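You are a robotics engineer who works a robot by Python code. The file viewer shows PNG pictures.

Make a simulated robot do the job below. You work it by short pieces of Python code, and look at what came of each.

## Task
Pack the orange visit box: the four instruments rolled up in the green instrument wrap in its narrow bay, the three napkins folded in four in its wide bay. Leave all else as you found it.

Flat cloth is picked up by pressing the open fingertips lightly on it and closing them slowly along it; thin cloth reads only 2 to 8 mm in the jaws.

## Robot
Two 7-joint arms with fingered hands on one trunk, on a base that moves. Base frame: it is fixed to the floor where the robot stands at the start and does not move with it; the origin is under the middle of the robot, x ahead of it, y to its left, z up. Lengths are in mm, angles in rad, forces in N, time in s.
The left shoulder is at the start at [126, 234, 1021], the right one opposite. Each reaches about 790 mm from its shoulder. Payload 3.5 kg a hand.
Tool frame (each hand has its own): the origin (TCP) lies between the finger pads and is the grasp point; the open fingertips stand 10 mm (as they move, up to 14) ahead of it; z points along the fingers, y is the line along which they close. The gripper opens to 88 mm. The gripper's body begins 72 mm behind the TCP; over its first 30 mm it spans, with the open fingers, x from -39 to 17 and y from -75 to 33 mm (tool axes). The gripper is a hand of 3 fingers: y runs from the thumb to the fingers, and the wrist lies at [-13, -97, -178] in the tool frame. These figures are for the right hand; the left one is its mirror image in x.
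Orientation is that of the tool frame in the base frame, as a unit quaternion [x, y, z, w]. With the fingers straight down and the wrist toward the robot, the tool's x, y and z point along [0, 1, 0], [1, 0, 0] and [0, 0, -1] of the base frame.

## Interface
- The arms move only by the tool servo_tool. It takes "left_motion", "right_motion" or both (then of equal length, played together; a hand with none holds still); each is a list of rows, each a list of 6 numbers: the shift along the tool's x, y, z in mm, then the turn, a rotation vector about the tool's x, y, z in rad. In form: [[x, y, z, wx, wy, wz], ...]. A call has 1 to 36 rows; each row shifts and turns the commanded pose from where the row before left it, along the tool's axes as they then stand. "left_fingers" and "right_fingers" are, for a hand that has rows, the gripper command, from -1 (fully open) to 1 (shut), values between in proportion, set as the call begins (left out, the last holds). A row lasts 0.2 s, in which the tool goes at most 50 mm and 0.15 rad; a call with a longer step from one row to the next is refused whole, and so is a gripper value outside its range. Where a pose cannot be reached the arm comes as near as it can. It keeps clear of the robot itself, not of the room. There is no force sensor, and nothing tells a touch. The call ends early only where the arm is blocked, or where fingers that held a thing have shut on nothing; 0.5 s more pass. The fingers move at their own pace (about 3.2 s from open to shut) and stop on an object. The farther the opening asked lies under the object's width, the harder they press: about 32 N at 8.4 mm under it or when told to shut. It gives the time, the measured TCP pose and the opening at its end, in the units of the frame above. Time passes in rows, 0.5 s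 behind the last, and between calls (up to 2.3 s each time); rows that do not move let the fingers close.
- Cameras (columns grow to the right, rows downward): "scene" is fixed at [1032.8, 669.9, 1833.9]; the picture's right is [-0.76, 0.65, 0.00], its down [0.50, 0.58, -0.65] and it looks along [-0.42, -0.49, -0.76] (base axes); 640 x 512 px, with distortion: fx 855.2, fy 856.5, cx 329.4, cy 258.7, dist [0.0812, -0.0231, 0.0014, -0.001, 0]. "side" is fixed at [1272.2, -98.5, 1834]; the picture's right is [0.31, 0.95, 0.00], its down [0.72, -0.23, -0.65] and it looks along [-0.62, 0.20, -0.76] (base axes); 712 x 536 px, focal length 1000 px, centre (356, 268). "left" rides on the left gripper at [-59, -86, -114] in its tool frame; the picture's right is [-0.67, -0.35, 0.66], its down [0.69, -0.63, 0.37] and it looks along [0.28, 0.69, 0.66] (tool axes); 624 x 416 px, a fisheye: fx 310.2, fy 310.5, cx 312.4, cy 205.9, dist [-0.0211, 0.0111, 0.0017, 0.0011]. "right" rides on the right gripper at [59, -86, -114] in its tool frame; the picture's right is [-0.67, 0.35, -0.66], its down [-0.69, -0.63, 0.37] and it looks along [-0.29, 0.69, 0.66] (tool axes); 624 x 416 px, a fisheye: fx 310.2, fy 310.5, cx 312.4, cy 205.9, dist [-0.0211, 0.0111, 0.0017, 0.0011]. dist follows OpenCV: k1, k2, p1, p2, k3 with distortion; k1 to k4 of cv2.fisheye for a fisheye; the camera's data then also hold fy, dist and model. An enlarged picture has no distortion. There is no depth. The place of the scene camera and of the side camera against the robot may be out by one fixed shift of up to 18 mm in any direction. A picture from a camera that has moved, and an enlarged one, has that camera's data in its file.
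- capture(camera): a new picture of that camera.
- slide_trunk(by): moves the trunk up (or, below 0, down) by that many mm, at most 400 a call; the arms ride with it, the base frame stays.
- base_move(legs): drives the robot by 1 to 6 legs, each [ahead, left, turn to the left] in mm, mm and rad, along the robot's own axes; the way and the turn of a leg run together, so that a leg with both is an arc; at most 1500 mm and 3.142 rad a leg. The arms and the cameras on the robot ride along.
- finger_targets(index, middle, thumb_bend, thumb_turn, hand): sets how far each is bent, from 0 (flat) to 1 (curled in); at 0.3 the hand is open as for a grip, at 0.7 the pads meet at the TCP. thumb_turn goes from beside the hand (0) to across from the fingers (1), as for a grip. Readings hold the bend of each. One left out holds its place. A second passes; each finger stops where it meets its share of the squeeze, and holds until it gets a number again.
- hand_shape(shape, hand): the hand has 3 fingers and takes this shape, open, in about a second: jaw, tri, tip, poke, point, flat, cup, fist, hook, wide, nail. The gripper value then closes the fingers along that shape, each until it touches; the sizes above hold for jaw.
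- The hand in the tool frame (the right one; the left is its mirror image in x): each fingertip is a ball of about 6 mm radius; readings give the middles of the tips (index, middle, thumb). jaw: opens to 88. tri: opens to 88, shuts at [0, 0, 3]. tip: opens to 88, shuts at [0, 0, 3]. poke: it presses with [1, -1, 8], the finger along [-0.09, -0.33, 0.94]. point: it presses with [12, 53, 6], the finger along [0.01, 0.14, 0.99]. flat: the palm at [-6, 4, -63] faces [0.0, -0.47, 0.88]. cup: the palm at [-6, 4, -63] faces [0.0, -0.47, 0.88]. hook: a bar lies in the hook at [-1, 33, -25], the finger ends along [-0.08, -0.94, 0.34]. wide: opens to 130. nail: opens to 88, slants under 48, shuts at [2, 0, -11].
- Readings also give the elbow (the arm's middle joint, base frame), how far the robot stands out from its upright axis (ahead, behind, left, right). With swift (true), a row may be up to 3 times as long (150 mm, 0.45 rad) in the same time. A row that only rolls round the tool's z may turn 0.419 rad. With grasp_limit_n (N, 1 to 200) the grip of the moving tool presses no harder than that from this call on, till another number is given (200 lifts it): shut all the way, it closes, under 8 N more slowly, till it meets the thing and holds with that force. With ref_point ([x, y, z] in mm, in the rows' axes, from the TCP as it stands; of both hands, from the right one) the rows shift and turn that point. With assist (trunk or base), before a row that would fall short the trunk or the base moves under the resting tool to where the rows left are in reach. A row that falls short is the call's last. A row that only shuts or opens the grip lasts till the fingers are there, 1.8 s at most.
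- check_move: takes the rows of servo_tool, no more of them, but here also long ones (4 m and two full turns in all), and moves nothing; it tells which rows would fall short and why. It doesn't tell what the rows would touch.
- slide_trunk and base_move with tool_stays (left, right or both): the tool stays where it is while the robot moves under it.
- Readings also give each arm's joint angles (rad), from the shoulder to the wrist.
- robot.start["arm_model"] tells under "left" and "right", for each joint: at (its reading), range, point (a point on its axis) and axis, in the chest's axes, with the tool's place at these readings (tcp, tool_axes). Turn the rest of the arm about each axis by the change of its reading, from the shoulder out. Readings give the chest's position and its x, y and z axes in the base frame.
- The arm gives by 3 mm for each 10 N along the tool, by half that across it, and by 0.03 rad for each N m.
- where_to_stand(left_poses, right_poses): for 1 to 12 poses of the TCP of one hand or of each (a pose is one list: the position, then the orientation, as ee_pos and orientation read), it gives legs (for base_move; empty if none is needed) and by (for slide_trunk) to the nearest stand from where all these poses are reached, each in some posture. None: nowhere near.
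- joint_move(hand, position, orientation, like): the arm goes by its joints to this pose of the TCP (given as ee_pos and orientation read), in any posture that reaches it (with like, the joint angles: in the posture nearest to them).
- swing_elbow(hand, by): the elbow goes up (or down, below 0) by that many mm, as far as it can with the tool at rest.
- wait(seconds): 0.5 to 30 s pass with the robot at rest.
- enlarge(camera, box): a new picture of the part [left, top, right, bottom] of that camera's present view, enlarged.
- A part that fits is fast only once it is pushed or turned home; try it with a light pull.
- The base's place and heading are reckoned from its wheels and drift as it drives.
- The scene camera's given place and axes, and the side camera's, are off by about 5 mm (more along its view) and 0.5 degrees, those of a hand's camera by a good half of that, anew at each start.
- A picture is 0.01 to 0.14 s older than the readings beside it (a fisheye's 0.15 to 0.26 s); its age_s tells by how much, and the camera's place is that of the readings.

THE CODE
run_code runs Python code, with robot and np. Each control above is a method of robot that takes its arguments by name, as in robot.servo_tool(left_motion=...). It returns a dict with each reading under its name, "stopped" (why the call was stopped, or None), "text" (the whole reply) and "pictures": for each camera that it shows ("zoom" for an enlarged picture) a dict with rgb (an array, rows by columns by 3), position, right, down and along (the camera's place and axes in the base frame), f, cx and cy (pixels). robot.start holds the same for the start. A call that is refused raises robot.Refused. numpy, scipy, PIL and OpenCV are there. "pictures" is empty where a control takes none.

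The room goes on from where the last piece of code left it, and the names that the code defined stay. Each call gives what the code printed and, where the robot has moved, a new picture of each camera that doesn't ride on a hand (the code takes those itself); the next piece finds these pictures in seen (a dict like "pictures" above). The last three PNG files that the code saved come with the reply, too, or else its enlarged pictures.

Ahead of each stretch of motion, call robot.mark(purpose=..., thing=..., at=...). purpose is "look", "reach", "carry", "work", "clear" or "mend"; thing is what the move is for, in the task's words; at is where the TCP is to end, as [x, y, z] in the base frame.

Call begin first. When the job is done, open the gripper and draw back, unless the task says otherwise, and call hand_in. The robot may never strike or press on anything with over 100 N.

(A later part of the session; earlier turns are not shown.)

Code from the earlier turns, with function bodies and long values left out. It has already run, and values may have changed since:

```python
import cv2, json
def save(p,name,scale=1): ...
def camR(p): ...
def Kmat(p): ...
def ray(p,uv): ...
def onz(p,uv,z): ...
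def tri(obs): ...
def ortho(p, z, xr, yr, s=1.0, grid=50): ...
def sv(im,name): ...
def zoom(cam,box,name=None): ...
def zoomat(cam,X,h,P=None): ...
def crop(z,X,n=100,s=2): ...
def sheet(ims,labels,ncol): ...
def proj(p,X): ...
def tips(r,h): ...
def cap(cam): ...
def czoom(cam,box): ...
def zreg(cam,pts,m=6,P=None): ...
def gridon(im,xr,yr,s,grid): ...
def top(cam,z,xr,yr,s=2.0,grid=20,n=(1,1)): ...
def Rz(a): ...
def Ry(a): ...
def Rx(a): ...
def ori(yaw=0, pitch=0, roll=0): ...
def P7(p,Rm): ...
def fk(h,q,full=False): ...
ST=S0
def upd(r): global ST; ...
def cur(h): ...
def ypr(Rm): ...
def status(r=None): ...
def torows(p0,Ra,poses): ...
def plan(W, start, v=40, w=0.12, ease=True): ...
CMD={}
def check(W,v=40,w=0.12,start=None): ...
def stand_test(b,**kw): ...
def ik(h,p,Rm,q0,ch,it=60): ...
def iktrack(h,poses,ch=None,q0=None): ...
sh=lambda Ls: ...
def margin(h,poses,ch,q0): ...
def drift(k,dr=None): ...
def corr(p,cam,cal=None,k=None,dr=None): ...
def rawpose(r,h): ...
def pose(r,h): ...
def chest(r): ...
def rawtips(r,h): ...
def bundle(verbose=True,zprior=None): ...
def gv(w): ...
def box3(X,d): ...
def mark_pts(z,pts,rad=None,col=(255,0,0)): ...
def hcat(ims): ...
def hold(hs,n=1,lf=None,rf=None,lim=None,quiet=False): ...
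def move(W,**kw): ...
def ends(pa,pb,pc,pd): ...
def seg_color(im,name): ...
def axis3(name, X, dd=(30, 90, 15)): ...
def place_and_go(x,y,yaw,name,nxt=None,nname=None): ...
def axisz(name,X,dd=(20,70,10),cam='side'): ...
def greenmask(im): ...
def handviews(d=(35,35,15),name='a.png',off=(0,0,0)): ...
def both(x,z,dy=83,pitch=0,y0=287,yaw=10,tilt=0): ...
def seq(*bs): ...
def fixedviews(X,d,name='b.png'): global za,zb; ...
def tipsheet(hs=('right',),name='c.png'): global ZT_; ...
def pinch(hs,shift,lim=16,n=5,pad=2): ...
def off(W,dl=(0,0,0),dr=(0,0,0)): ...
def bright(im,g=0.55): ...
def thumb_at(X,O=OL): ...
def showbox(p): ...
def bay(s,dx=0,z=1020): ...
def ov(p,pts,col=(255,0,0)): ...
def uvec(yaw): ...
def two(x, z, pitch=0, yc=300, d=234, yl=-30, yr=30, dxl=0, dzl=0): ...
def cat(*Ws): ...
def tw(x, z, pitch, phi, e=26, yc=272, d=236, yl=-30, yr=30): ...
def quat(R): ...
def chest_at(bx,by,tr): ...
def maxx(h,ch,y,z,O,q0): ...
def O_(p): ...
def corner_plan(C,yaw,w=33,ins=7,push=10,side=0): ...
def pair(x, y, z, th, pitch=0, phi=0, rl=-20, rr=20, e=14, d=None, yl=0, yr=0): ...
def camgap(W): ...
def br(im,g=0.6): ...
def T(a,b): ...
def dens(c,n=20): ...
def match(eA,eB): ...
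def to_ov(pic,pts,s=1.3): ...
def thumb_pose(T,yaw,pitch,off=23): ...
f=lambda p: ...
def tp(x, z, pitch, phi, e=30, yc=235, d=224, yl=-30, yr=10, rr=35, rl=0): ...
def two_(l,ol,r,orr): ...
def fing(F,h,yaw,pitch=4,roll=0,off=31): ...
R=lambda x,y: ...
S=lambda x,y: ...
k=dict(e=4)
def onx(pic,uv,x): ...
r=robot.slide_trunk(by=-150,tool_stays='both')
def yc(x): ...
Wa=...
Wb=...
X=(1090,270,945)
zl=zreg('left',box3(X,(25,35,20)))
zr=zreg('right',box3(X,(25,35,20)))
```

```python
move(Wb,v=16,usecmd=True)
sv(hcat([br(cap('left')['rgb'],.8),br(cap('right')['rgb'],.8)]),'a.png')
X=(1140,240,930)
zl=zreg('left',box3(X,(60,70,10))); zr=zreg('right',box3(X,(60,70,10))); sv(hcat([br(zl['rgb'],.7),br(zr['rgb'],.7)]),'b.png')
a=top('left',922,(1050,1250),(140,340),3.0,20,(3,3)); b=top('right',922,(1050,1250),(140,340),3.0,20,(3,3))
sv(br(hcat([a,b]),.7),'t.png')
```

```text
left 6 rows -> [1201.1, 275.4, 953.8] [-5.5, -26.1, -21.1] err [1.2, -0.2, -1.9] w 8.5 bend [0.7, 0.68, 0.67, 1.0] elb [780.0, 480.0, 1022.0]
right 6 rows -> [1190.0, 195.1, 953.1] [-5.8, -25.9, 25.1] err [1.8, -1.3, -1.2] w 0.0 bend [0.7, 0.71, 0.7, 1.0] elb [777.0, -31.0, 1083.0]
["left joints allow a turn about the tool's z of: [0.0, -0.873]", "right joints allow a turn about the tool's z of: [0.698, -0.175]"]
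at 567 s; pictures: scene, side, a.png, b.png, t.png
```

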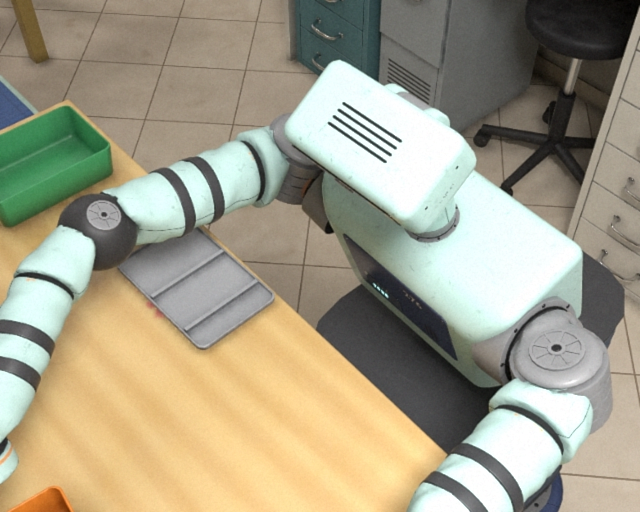

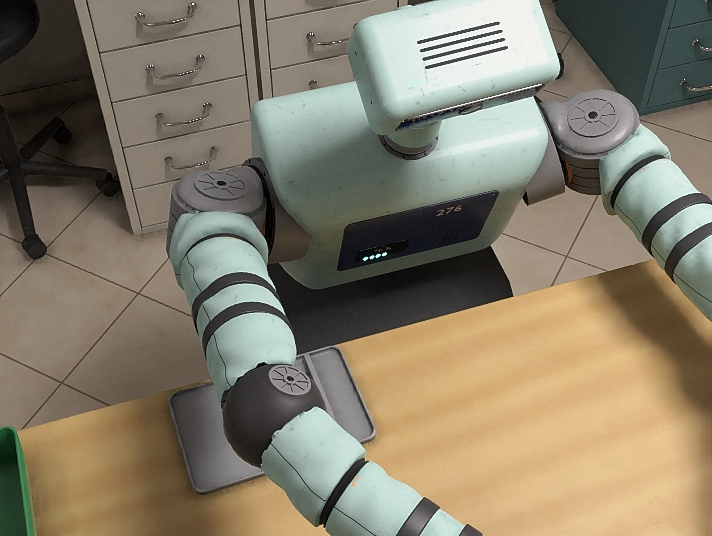

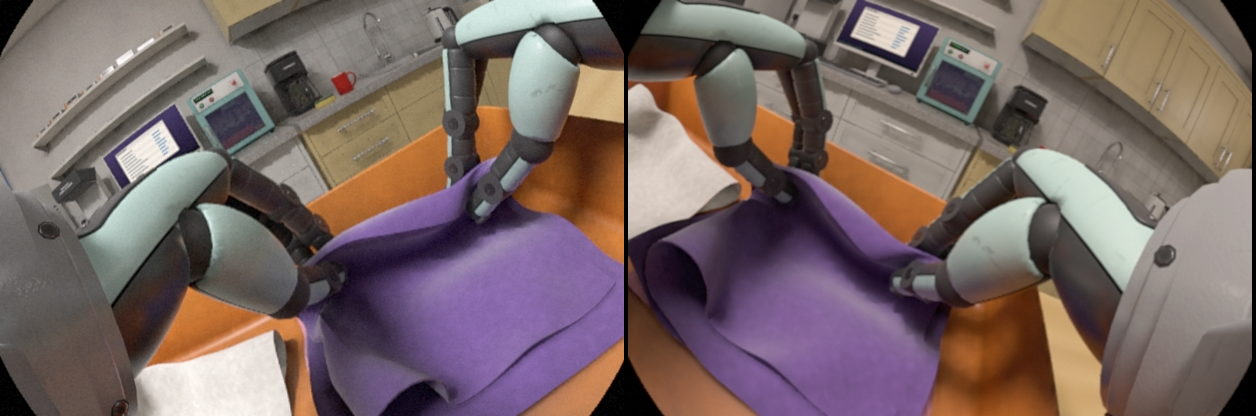

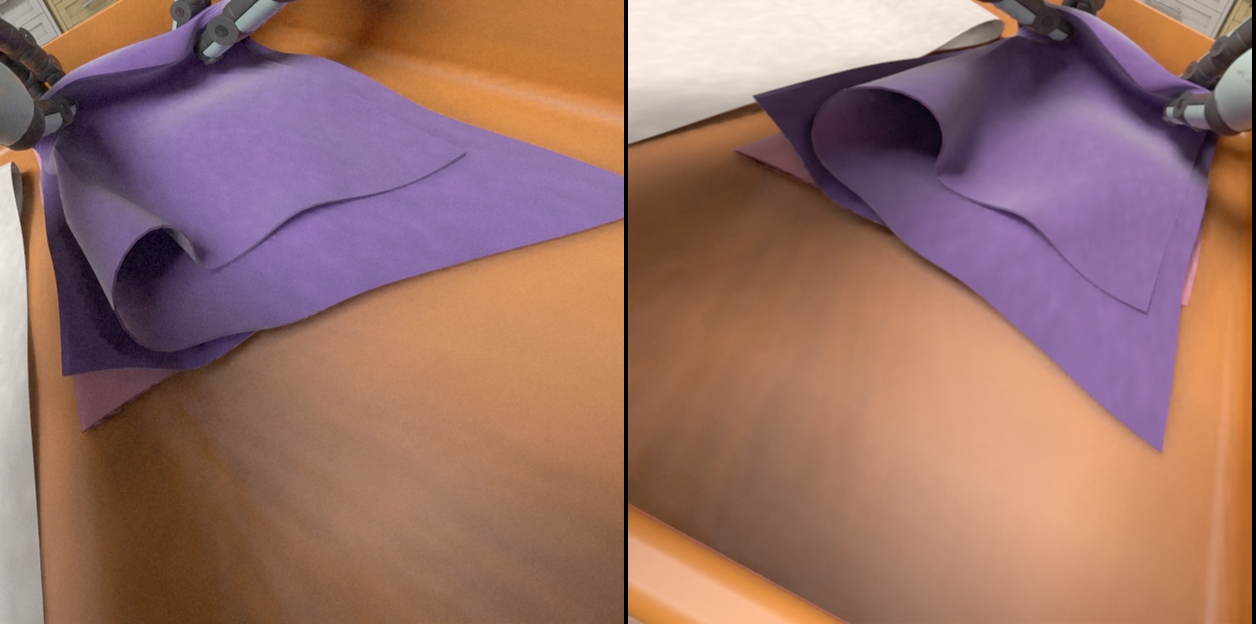

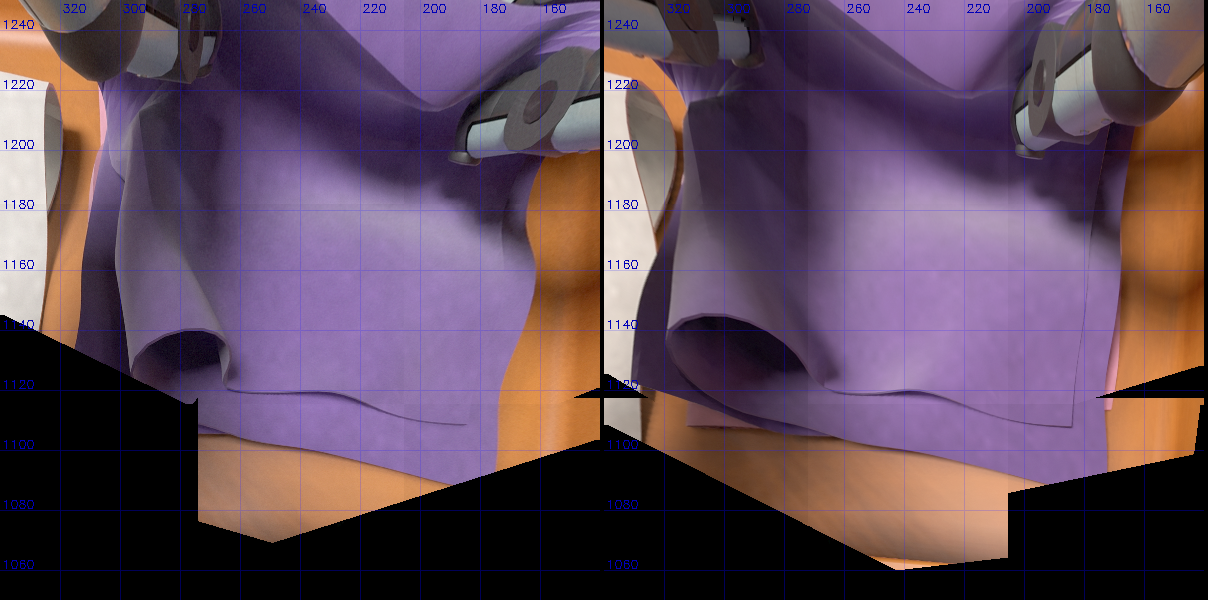

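```python
robot.mark(purpose="clear", thing="purple napkin", at=[1200,236,965])
pl,Al=CMD['left']; pr,Ar=CMD['right']
move(dict(left=[(pl+[4,0,-3],Al)],right=[(pr+[7,0,-3],Ar)]),usecmd=True,v=10)
hold(['left','right'],1,lf=gv(28),rf=gv(28),lim=20)
sv(hcat([br(cap('left')['rgb'],.8),br(cap('right')['rgb'],.8)]),'a.png')
pl,Al=CMD['left']; pr,Ar=CMD['right']
move(dict(left=[(pl+[3,0,5],Al),(pl+[7,0,11],Al)],right=[(pr+[4,0,5],Ar),(pr+[9,0,11],Ar)]),usecmd=True,v=10)
sv(hcat([br(cap('left')['rgb'],.8),br(cap('right')['rgb'],.8)]),'b.png')
print(np.round(tips(ST,'left')),np.round(tips(ST,'right')))
```

```text
left 1 rows -> [1204.2, 276.4, 950.8] [-5.4, -26.1, -21.0] err [0.3, 0.8, -1.9] w 8.5 bend [0.7, 0.68, 0.67, 1.0] elb [781.0, 476.0, 1021.0]
right 1 rows -> [1196.1, 195.9, 950.3] [-5.8, -26.0, 25.1] err [0.9, -0.5, -1.0] w 0.0 bend [0.7, 0.71, 0.7, 1.0] elb [778.0, -23.0, 1077.0]
["left joints allow a turn about the tool's z of: [0.0, -0.698]", "right joints allow a turn about the tool's z of: [0.524, -0.175]"]
left grip [1204.3, 276.6, 950.9] w 27.9 bend [0.57, 0.57, 0.58, 1.0] tips [[-5.0, 20.2, 2.8], [9.1, 19.3, 3.4], [-0.4, -19.7, 1.9]] t 569.6 None
right grip [1195.9, 195.4, 949.8] w 27.5 bend [0.57, 0.57, 0.57, 1.0] tips [[5.6, 19.9, 3.6], [-8.7, 19.6, 2.9], [-0.8, -21.1, 3.2]] t 569.6 None
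left 2 rows -> [1211.3, 276.5, 962.4] [-5.4, -26.0, -21.2] err [0.4, 0.9, -1.3] w 27.9 bend [0.57, 0.57, 0.58, 1.0] elb [782.0, 460.0, 1029.0]
right 2 rows -> [1204.8, 195.7, 961.3] [-5.8, -26.0, 25.1] err [0.6, -0.7, -1.0] w 27.9 bend [0.57, 0.57, 0.57, 1.0] elb [778.0, -10.0, 1075.0]
["left joints allow a turn about the tool's z of: [0.0, -0.698]", "right joints allow a turn about the tool's z of: [0.349, -0.175]"]
[[1229.  269.  971.]
 [1232.  282.  965.]
 [1194.  277.  952.]] [[1224.  199.  970.]
 [1224.  187.  964.]
 [1187.  198.  949.]]
at 571 s; pictures: scene, side, a.png, b.png
```

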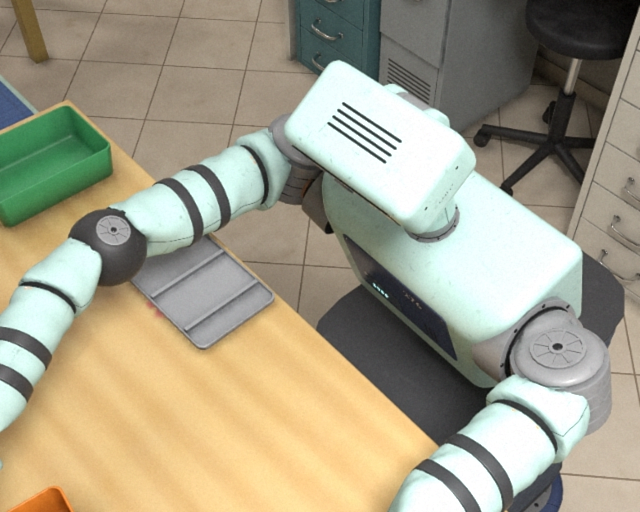

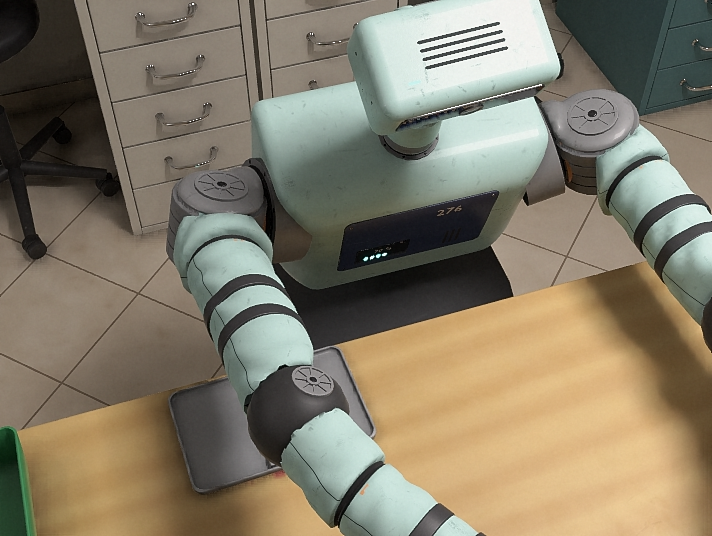

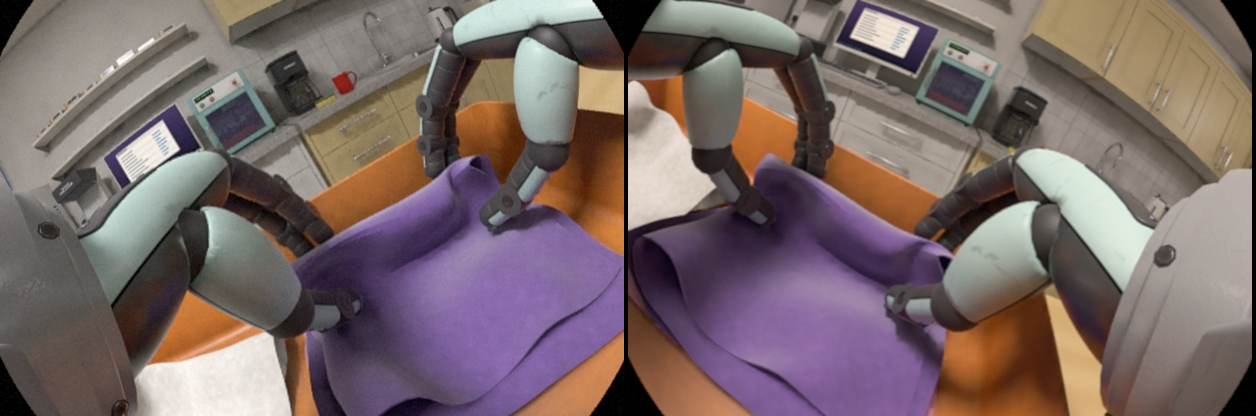

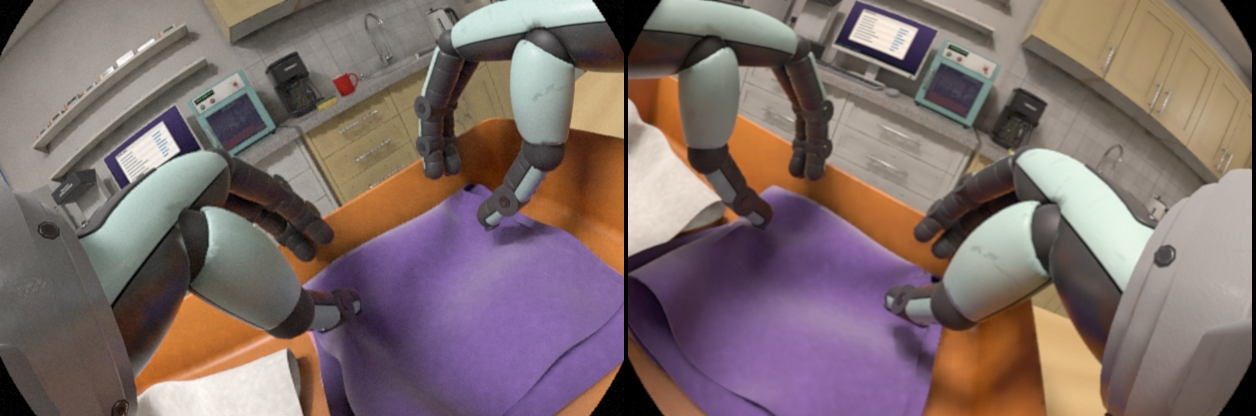

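```python
W=dict(left=[(np.array([1188,284,998.]),ori(-6,-24,-18)),(np.array([1125,300,1042.]),ori(-10,-15,-9)),(np.array([1060,320,1070.]),ori(-15,-6,0))],
       right=[(np.array([1183,186,998.]),ori(-5,-24,21)),(np.array([1120,150,1042.]),ori(-2,-15,10)),(np.array([1050,100,1070.]),ori(0,-6,0))])
print(camgap(W)); move(W,chk=True,usecmd=True)
```

```text
[(65, 244), (88, 253), (129, 276)]
7 rows; every row is in reach
left fingertips at the last pose, as now bent (base frame): [[1074.0, 312.0, 1068.0], [1078.0, 325.0, 1068.0], [1037.0, 327.0, 1064.0]]
right fingertips at the last pose, as now bent (base frame): [[1066.0, 106.0, 1068.0], [1066.0, 92.0, 1068.0], [1026.0, 101.0, 1064.0]]
at 571 s; pictures: scene, side
```

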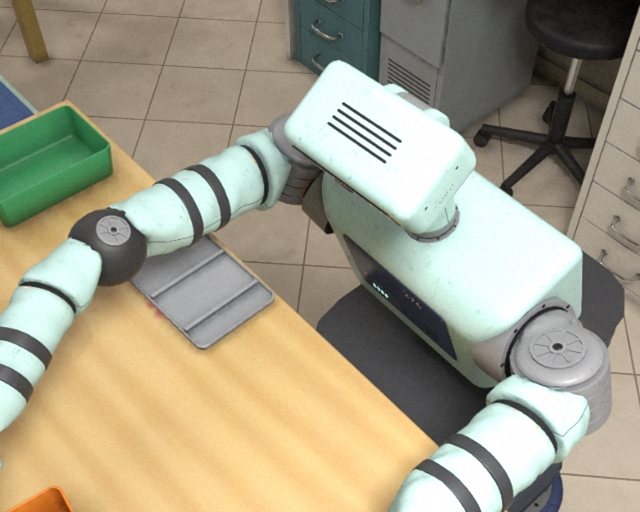

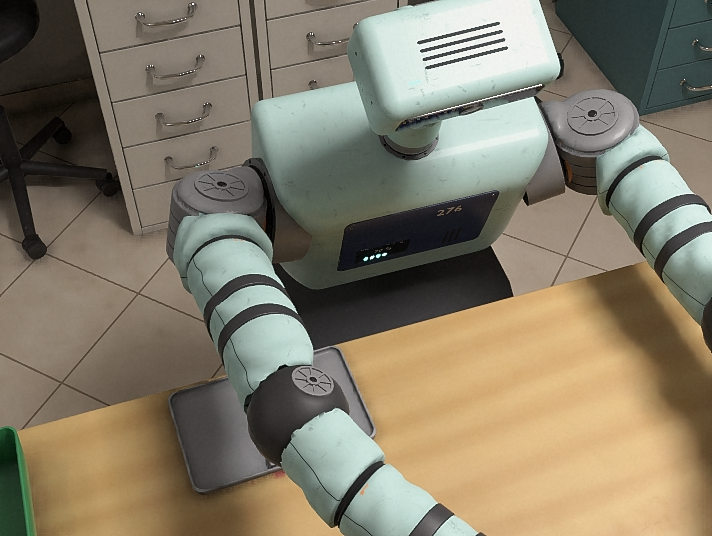

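```python
robot.mark(purpose="clear", thing="purple napkin", at=[1060,320,1070])
move(W,usecmd=True)
sv(hcat([cap('left')['rgb'],cap('right')['rgb']]),'a.png')
a=top('left',925,(1040,1280),(130,350),2.8,20,(3,3)); b=top('right',925,(1040,1280),(130,350),2.8,20,(3,3))
sv(br(hcat([a,b]),.75),'t.png')
X=(1160,240,930)
zl=zreg('left',box3(X,(70,70,10))); zr=zreg('right',box3(X,(70,70,10))); sv(hcat([br(zl['rgb'],.75),br(zr['rgb'],.75)]),'b.png')
```

```text
left 7 rows -> [1059.6, 319.8, 1068.2] [-14.9, -5.9, -0.0] err [-0.4, -0.2, -1.8] w 27.9 bend [0.57, 0.57, 0.58, 1.0] elb [746.0, 541.0, 1127.0]
right 7 rows -> [1049.8, 99.5, 1069.6] [-0.3, -5.8, 0.0] err [-0.2, -0.5, -0.4] w 27.9 bend [0.58, 0.57, 0.57, 1.0] elb [706.0, -97.0, 1218.0]
["left joints allow a turn about the tool's z of: [1.047, -1.396]", "right joints allow a turn about the tool's z of: [1.222, -0.349]"]
at 574 s; pictures: scene, side, a.png, t.png, b.png
```

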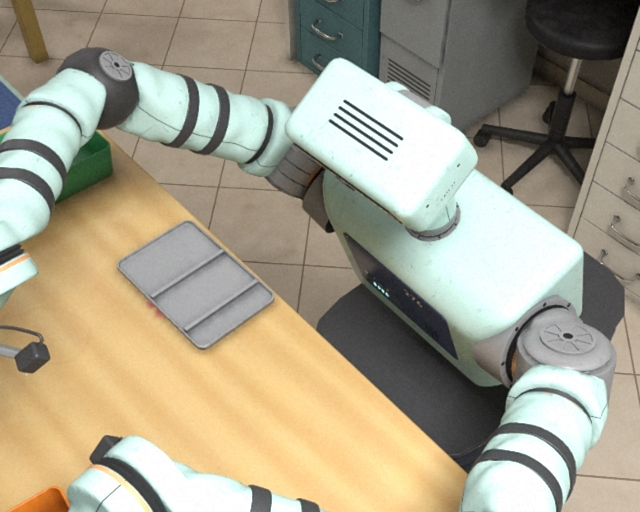

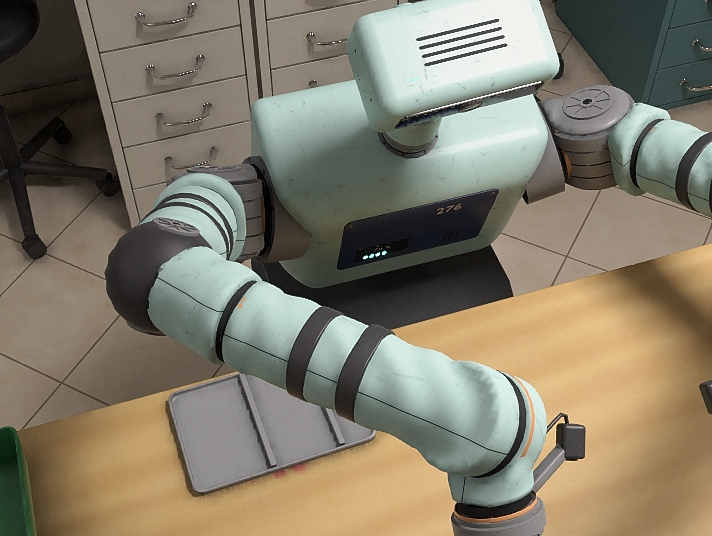

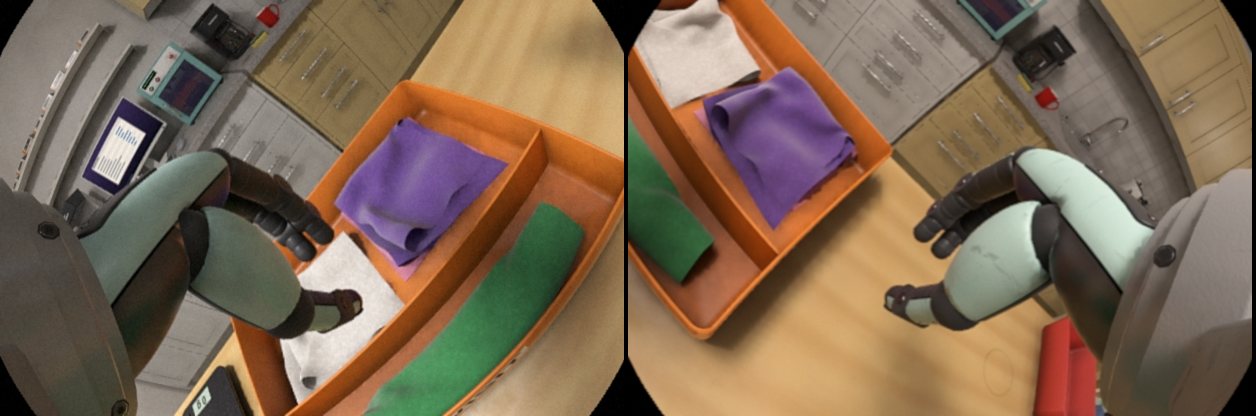

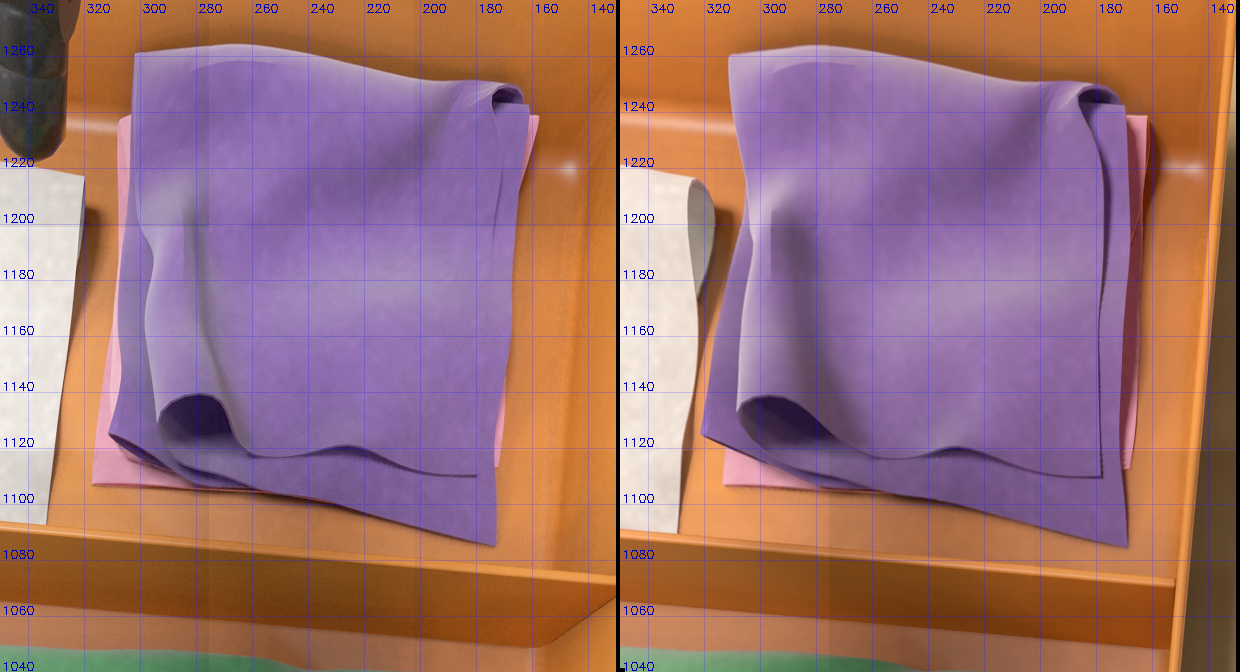

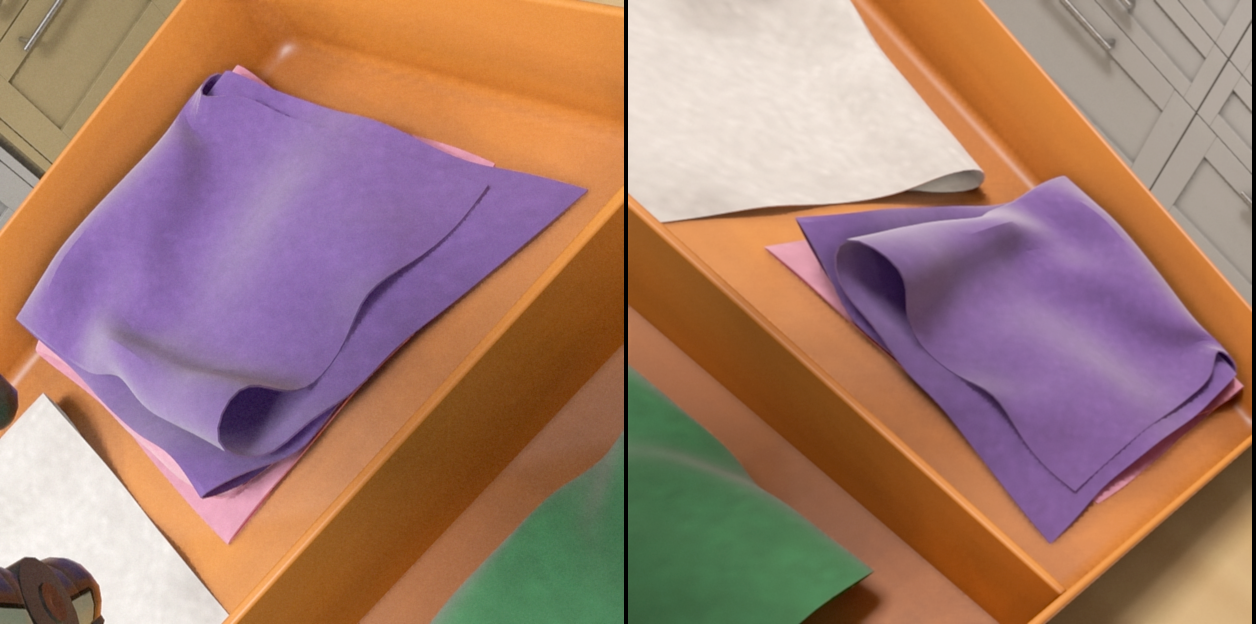

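```python
eA=[(222,425),(228,402),(243,389),(262,386),(283,387),(305,386)]
eB=[(836,270),(838,250),(850,239),(872,243),(895,262),(905,290),(908,320),(925,350),(960,378)]
dB=dens([R(*p) for p in eB],20)
for a in eA:
    rs=[tri([(zl,a),(zr,b)]) for b in dB]; i=int(np.argmin([sum(r[1]) for r in rs])); print(a,dB[i].round(),rs[i])
print('far-left',tri([(zl,(18,318)),(zr,R(1065,177))]),'far-right',tri([(zl,(208,78)),(zr,R(1220,350))]))
print('TL',tri([(zl,(489,187)),(zr,R(1076,492))]),'BL',tri([(zl,(586,189)),(zr,R(1053,541))]),'low fold corner',tri([(zl,(203,497)),(zr,R(798,217))]))
zw=zreg('right',box3((1165,405,925),(70,85,10))); zw2=zreg('left',box3((1165,405,925),(70,85,10)))
sv(hcat([zw2['rgb'],zw['rgb']]),'a.png')
g1=zreg('left',box3((1020,330,925),(40,150,10))); g2=zreg('right',box3((1020,330,925),(40,150,10)))
sv(hcat([br(g1['rgb'],.8),br(g2['rgb'],.8)]),'b.png')
```

```text
(222, 425) [230. 240.] (array([1112.52,  287.57,  957.  ]), [0.0, 0.0])
(228, 402) [244. 243.] (array([1110.37,  281.13,  964.17]), [0.0, 0.0])
(243, 389) [237. 242.] (array([1101.6 ,  276.21,  974.12]), [0.0, 0.0])
(262, 386) [220. 241.] (array([1091.87,  273.37,  981.67]), [0.0, 0.0])
(283, 387) [210. 252.] (array([1086.38,  270.81,  982.01]), [0.0, 0.0])
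(305, 386) [208. 268.] (array([1083.  ,  267.53,  979.91]), [0.0, 0.0])
far-left (array([1239.85,  300.43,  941.35]), [0.0, 0.0]) far-right (array([1210.28,  182.5 ,  957.4 ]), [0.5, 0.5])
TL (array([1113.17,  178.02,  920.09]), [0.2, 0.2]) BL (array([1090.15,  169.23,  916.78]), [0.3, 0.3]) low fold corner (array([1112.85,  309.16,  943.28]), [0.5, 0.5])
at 574 s; pictures: a.png, b.png
```

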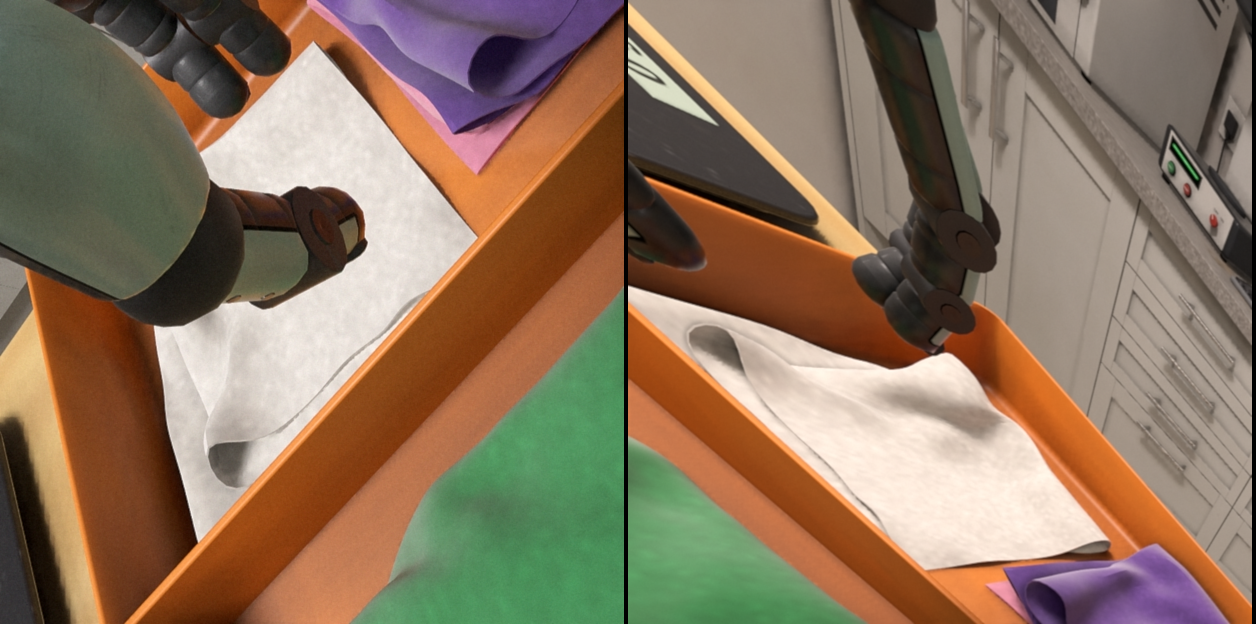

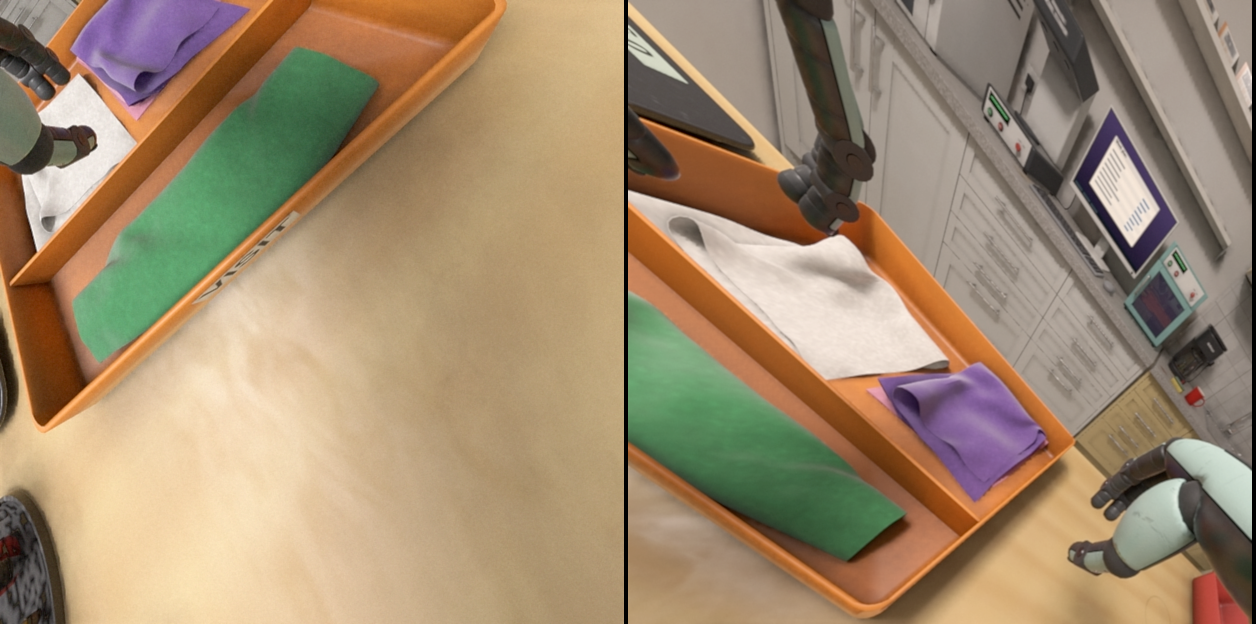

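```python
W=dict(left=[(np.array([870,375,1085.]),ori(-15,-4,0))],right=[(np.array([870,45,1085.]),ori(0,-4,0))])
move(W,chk=True,usecmd=True)
```

```text
6 rows; every row is in reach
left fingertips at the last pose, as now bent (base frame): [[884.0, 367.0, 1082.0], [888.0, 380.0, 1082.0], [846.0, 382.0, 1080.0]]
right fingertips at the last pose, as now bent (base frame): [[886.0, 51.0, 1083.0], [886.0, 37.0, 1083.0], [845.0, 46.0, 1080.0]]
at 574 s; pictures: scene, side
```

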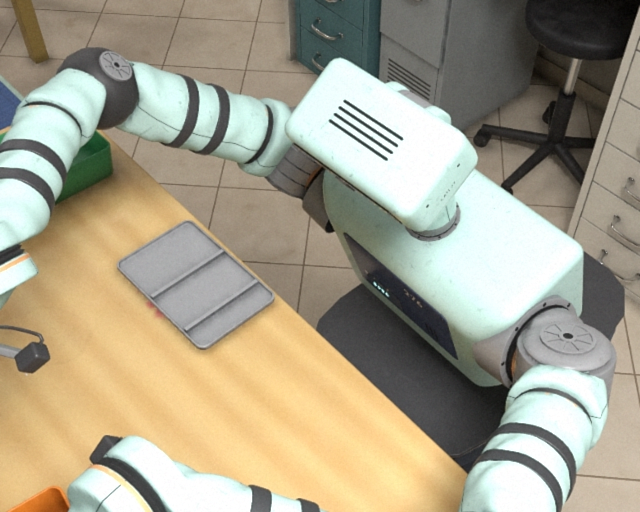

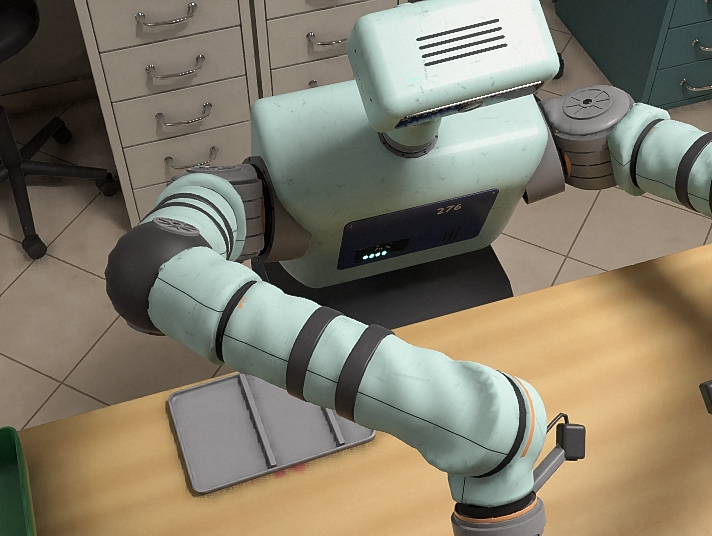

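```python
robot.mark(purpose="clear", thing="orange visit box", at=[870,375,1085])
move(W,usecmd=True,v=28,lf=-1,rf=-1,lim=200,pad=2)
status()
sv(hcat([cap('left')['rgb'],cap('right')['rgb']]),'a.png')
g1=zreg('right',box3((1115,320,935),(140,185,25))); g2=zreg('left',box3((1115,320,935),(140,185,25)))
sv(hcat([br(g2['rgb'],.85),br(g1['rgb'],.85)]),'b.png')
sv(hcat([robot.start['pictures']['scene']['rgb'],robot.start['pictures']['side']['rgb']]),'c.png')
```

```text
left 11 rows -> [869.2, 374.6, 1083.5] [-14.8, -4.0, -0.2] err [-0.8, -0.4, -1.5] w 80.9 bend [0.32, 0.3, 0.36, 0.98] elb [645.0, 659.0, 1152.0]
right 11 rows -> [870.5, 45.2, 1084.2] [-0.2, -3.9, -0.2] err [0.5, 0.2, -0.8] w 81.3 bend [0.32, 0.3, 0.35, 0.98] elb [615.0, -216.0, 1222.0]
["left joints allow a turn about the tool's z of: [1.396, -1.571]", "right joints allow a turn about the tool's z of: [4.538, -0.524]"]
left [869.2, 374.6, 1083.5] [-14.8, -4.0, -0.2] w 80.9 bend [0.32, 0.3, 0.36, 0.98] elb [645.0, 659.0, 1152.0]
right [870.5, 45.2, 1084.2] [-0.2, -3.9, -0.2] w 81.3 bend [0.32, 0.3, 0.35, 0.98] elb [615.0, -216.0, 1222.0]
t 576.0 stopped None base [352.5, 206.0, -0.001] chest [420.5, 207.0, 1017.4]
at 577 s; pictures: scene, side, a.png, b.png, c.png
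```

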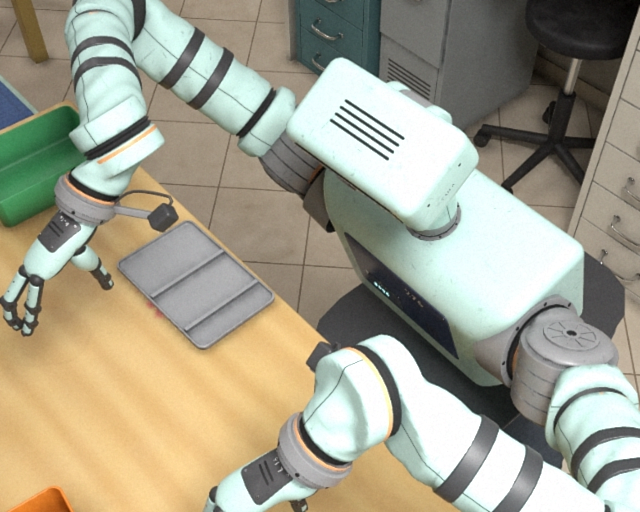

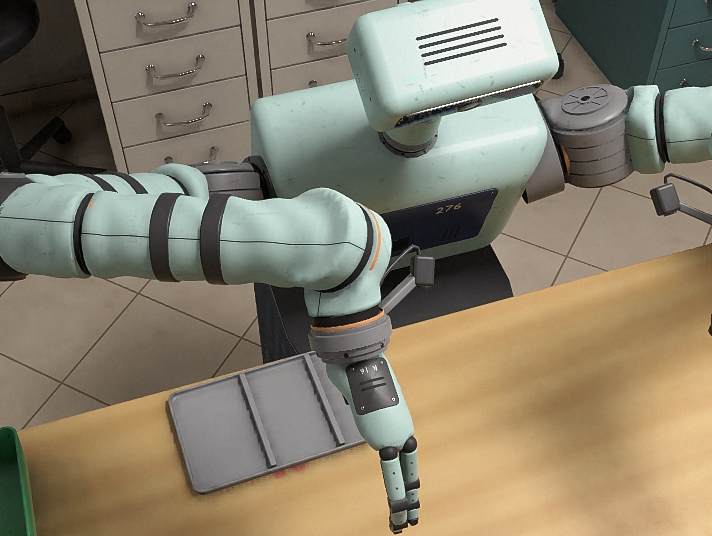

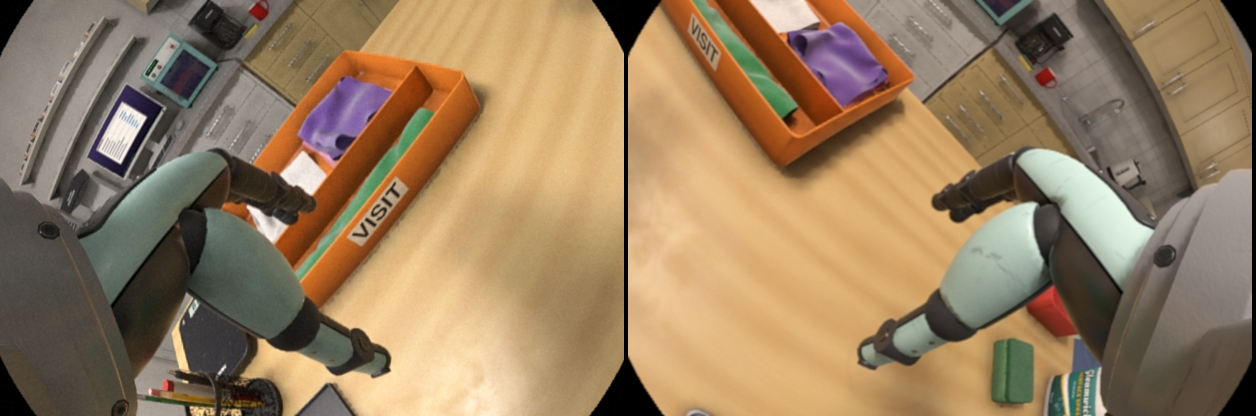

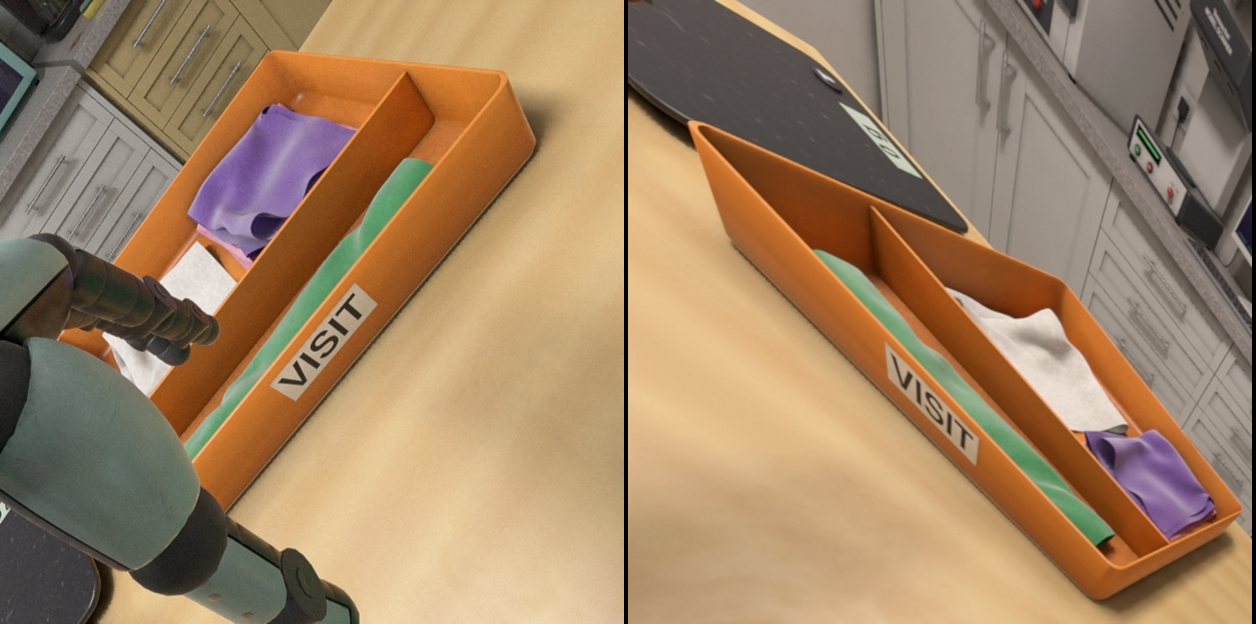

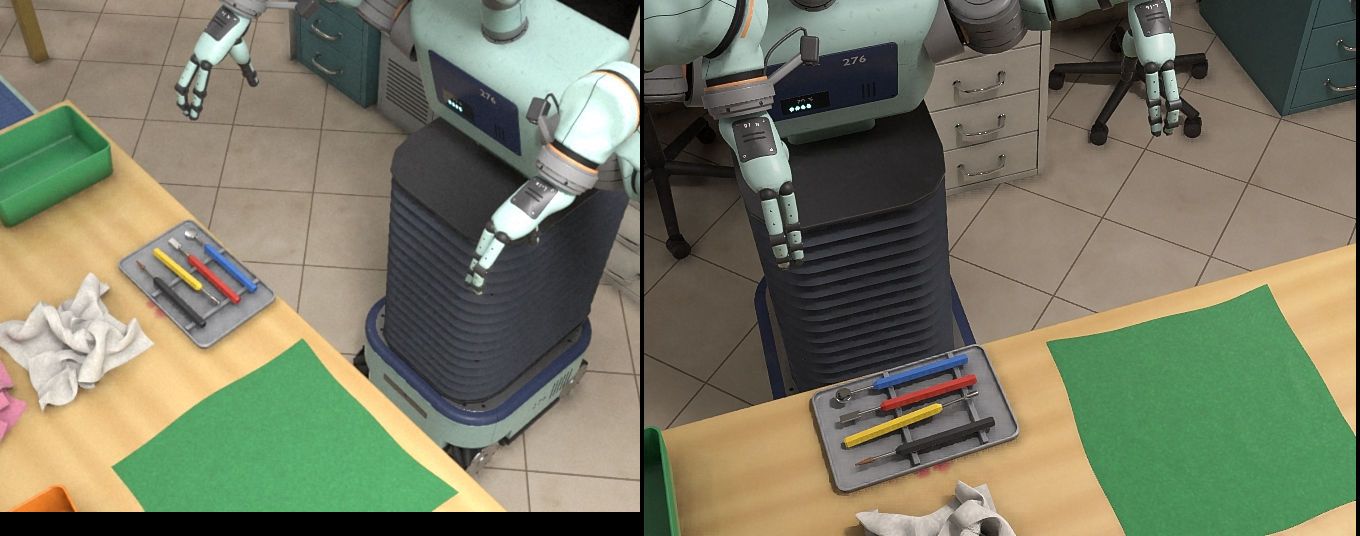

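```python
s0=robot.start['pictures']['scene']['rgb']; p1=cap('scene'); s1=p1['rgb']
def om(im):
    h=cv2.cvtColor(im[470:512,0:100].copy(),cv2.COLOR_RGB2HSV); m=(h[...,1]>170)&(h[...,0]<18); ys,xs=np.nonzero(m)
    sc=xs*0.55-ys; i=np.argsort(-sc)[:6]; return xs[i].mean(),ys[i].mean()+470
a,b=om(s0),om(s1); print(a,b,onz(p1,a,968),onz(p1,b,968))
```

```text
(np.float64(63.166666666666664), np.float64(487.1666666666667)) (np.float64(59.0), np.float64(488.5)) [[964.78 163.25 968.  ]] [[968.82 161.7  968.  ]]
at 579 s; pictures: none, as the robot has not moved
```

Request:
hand_in()

```text
Handed in.
```

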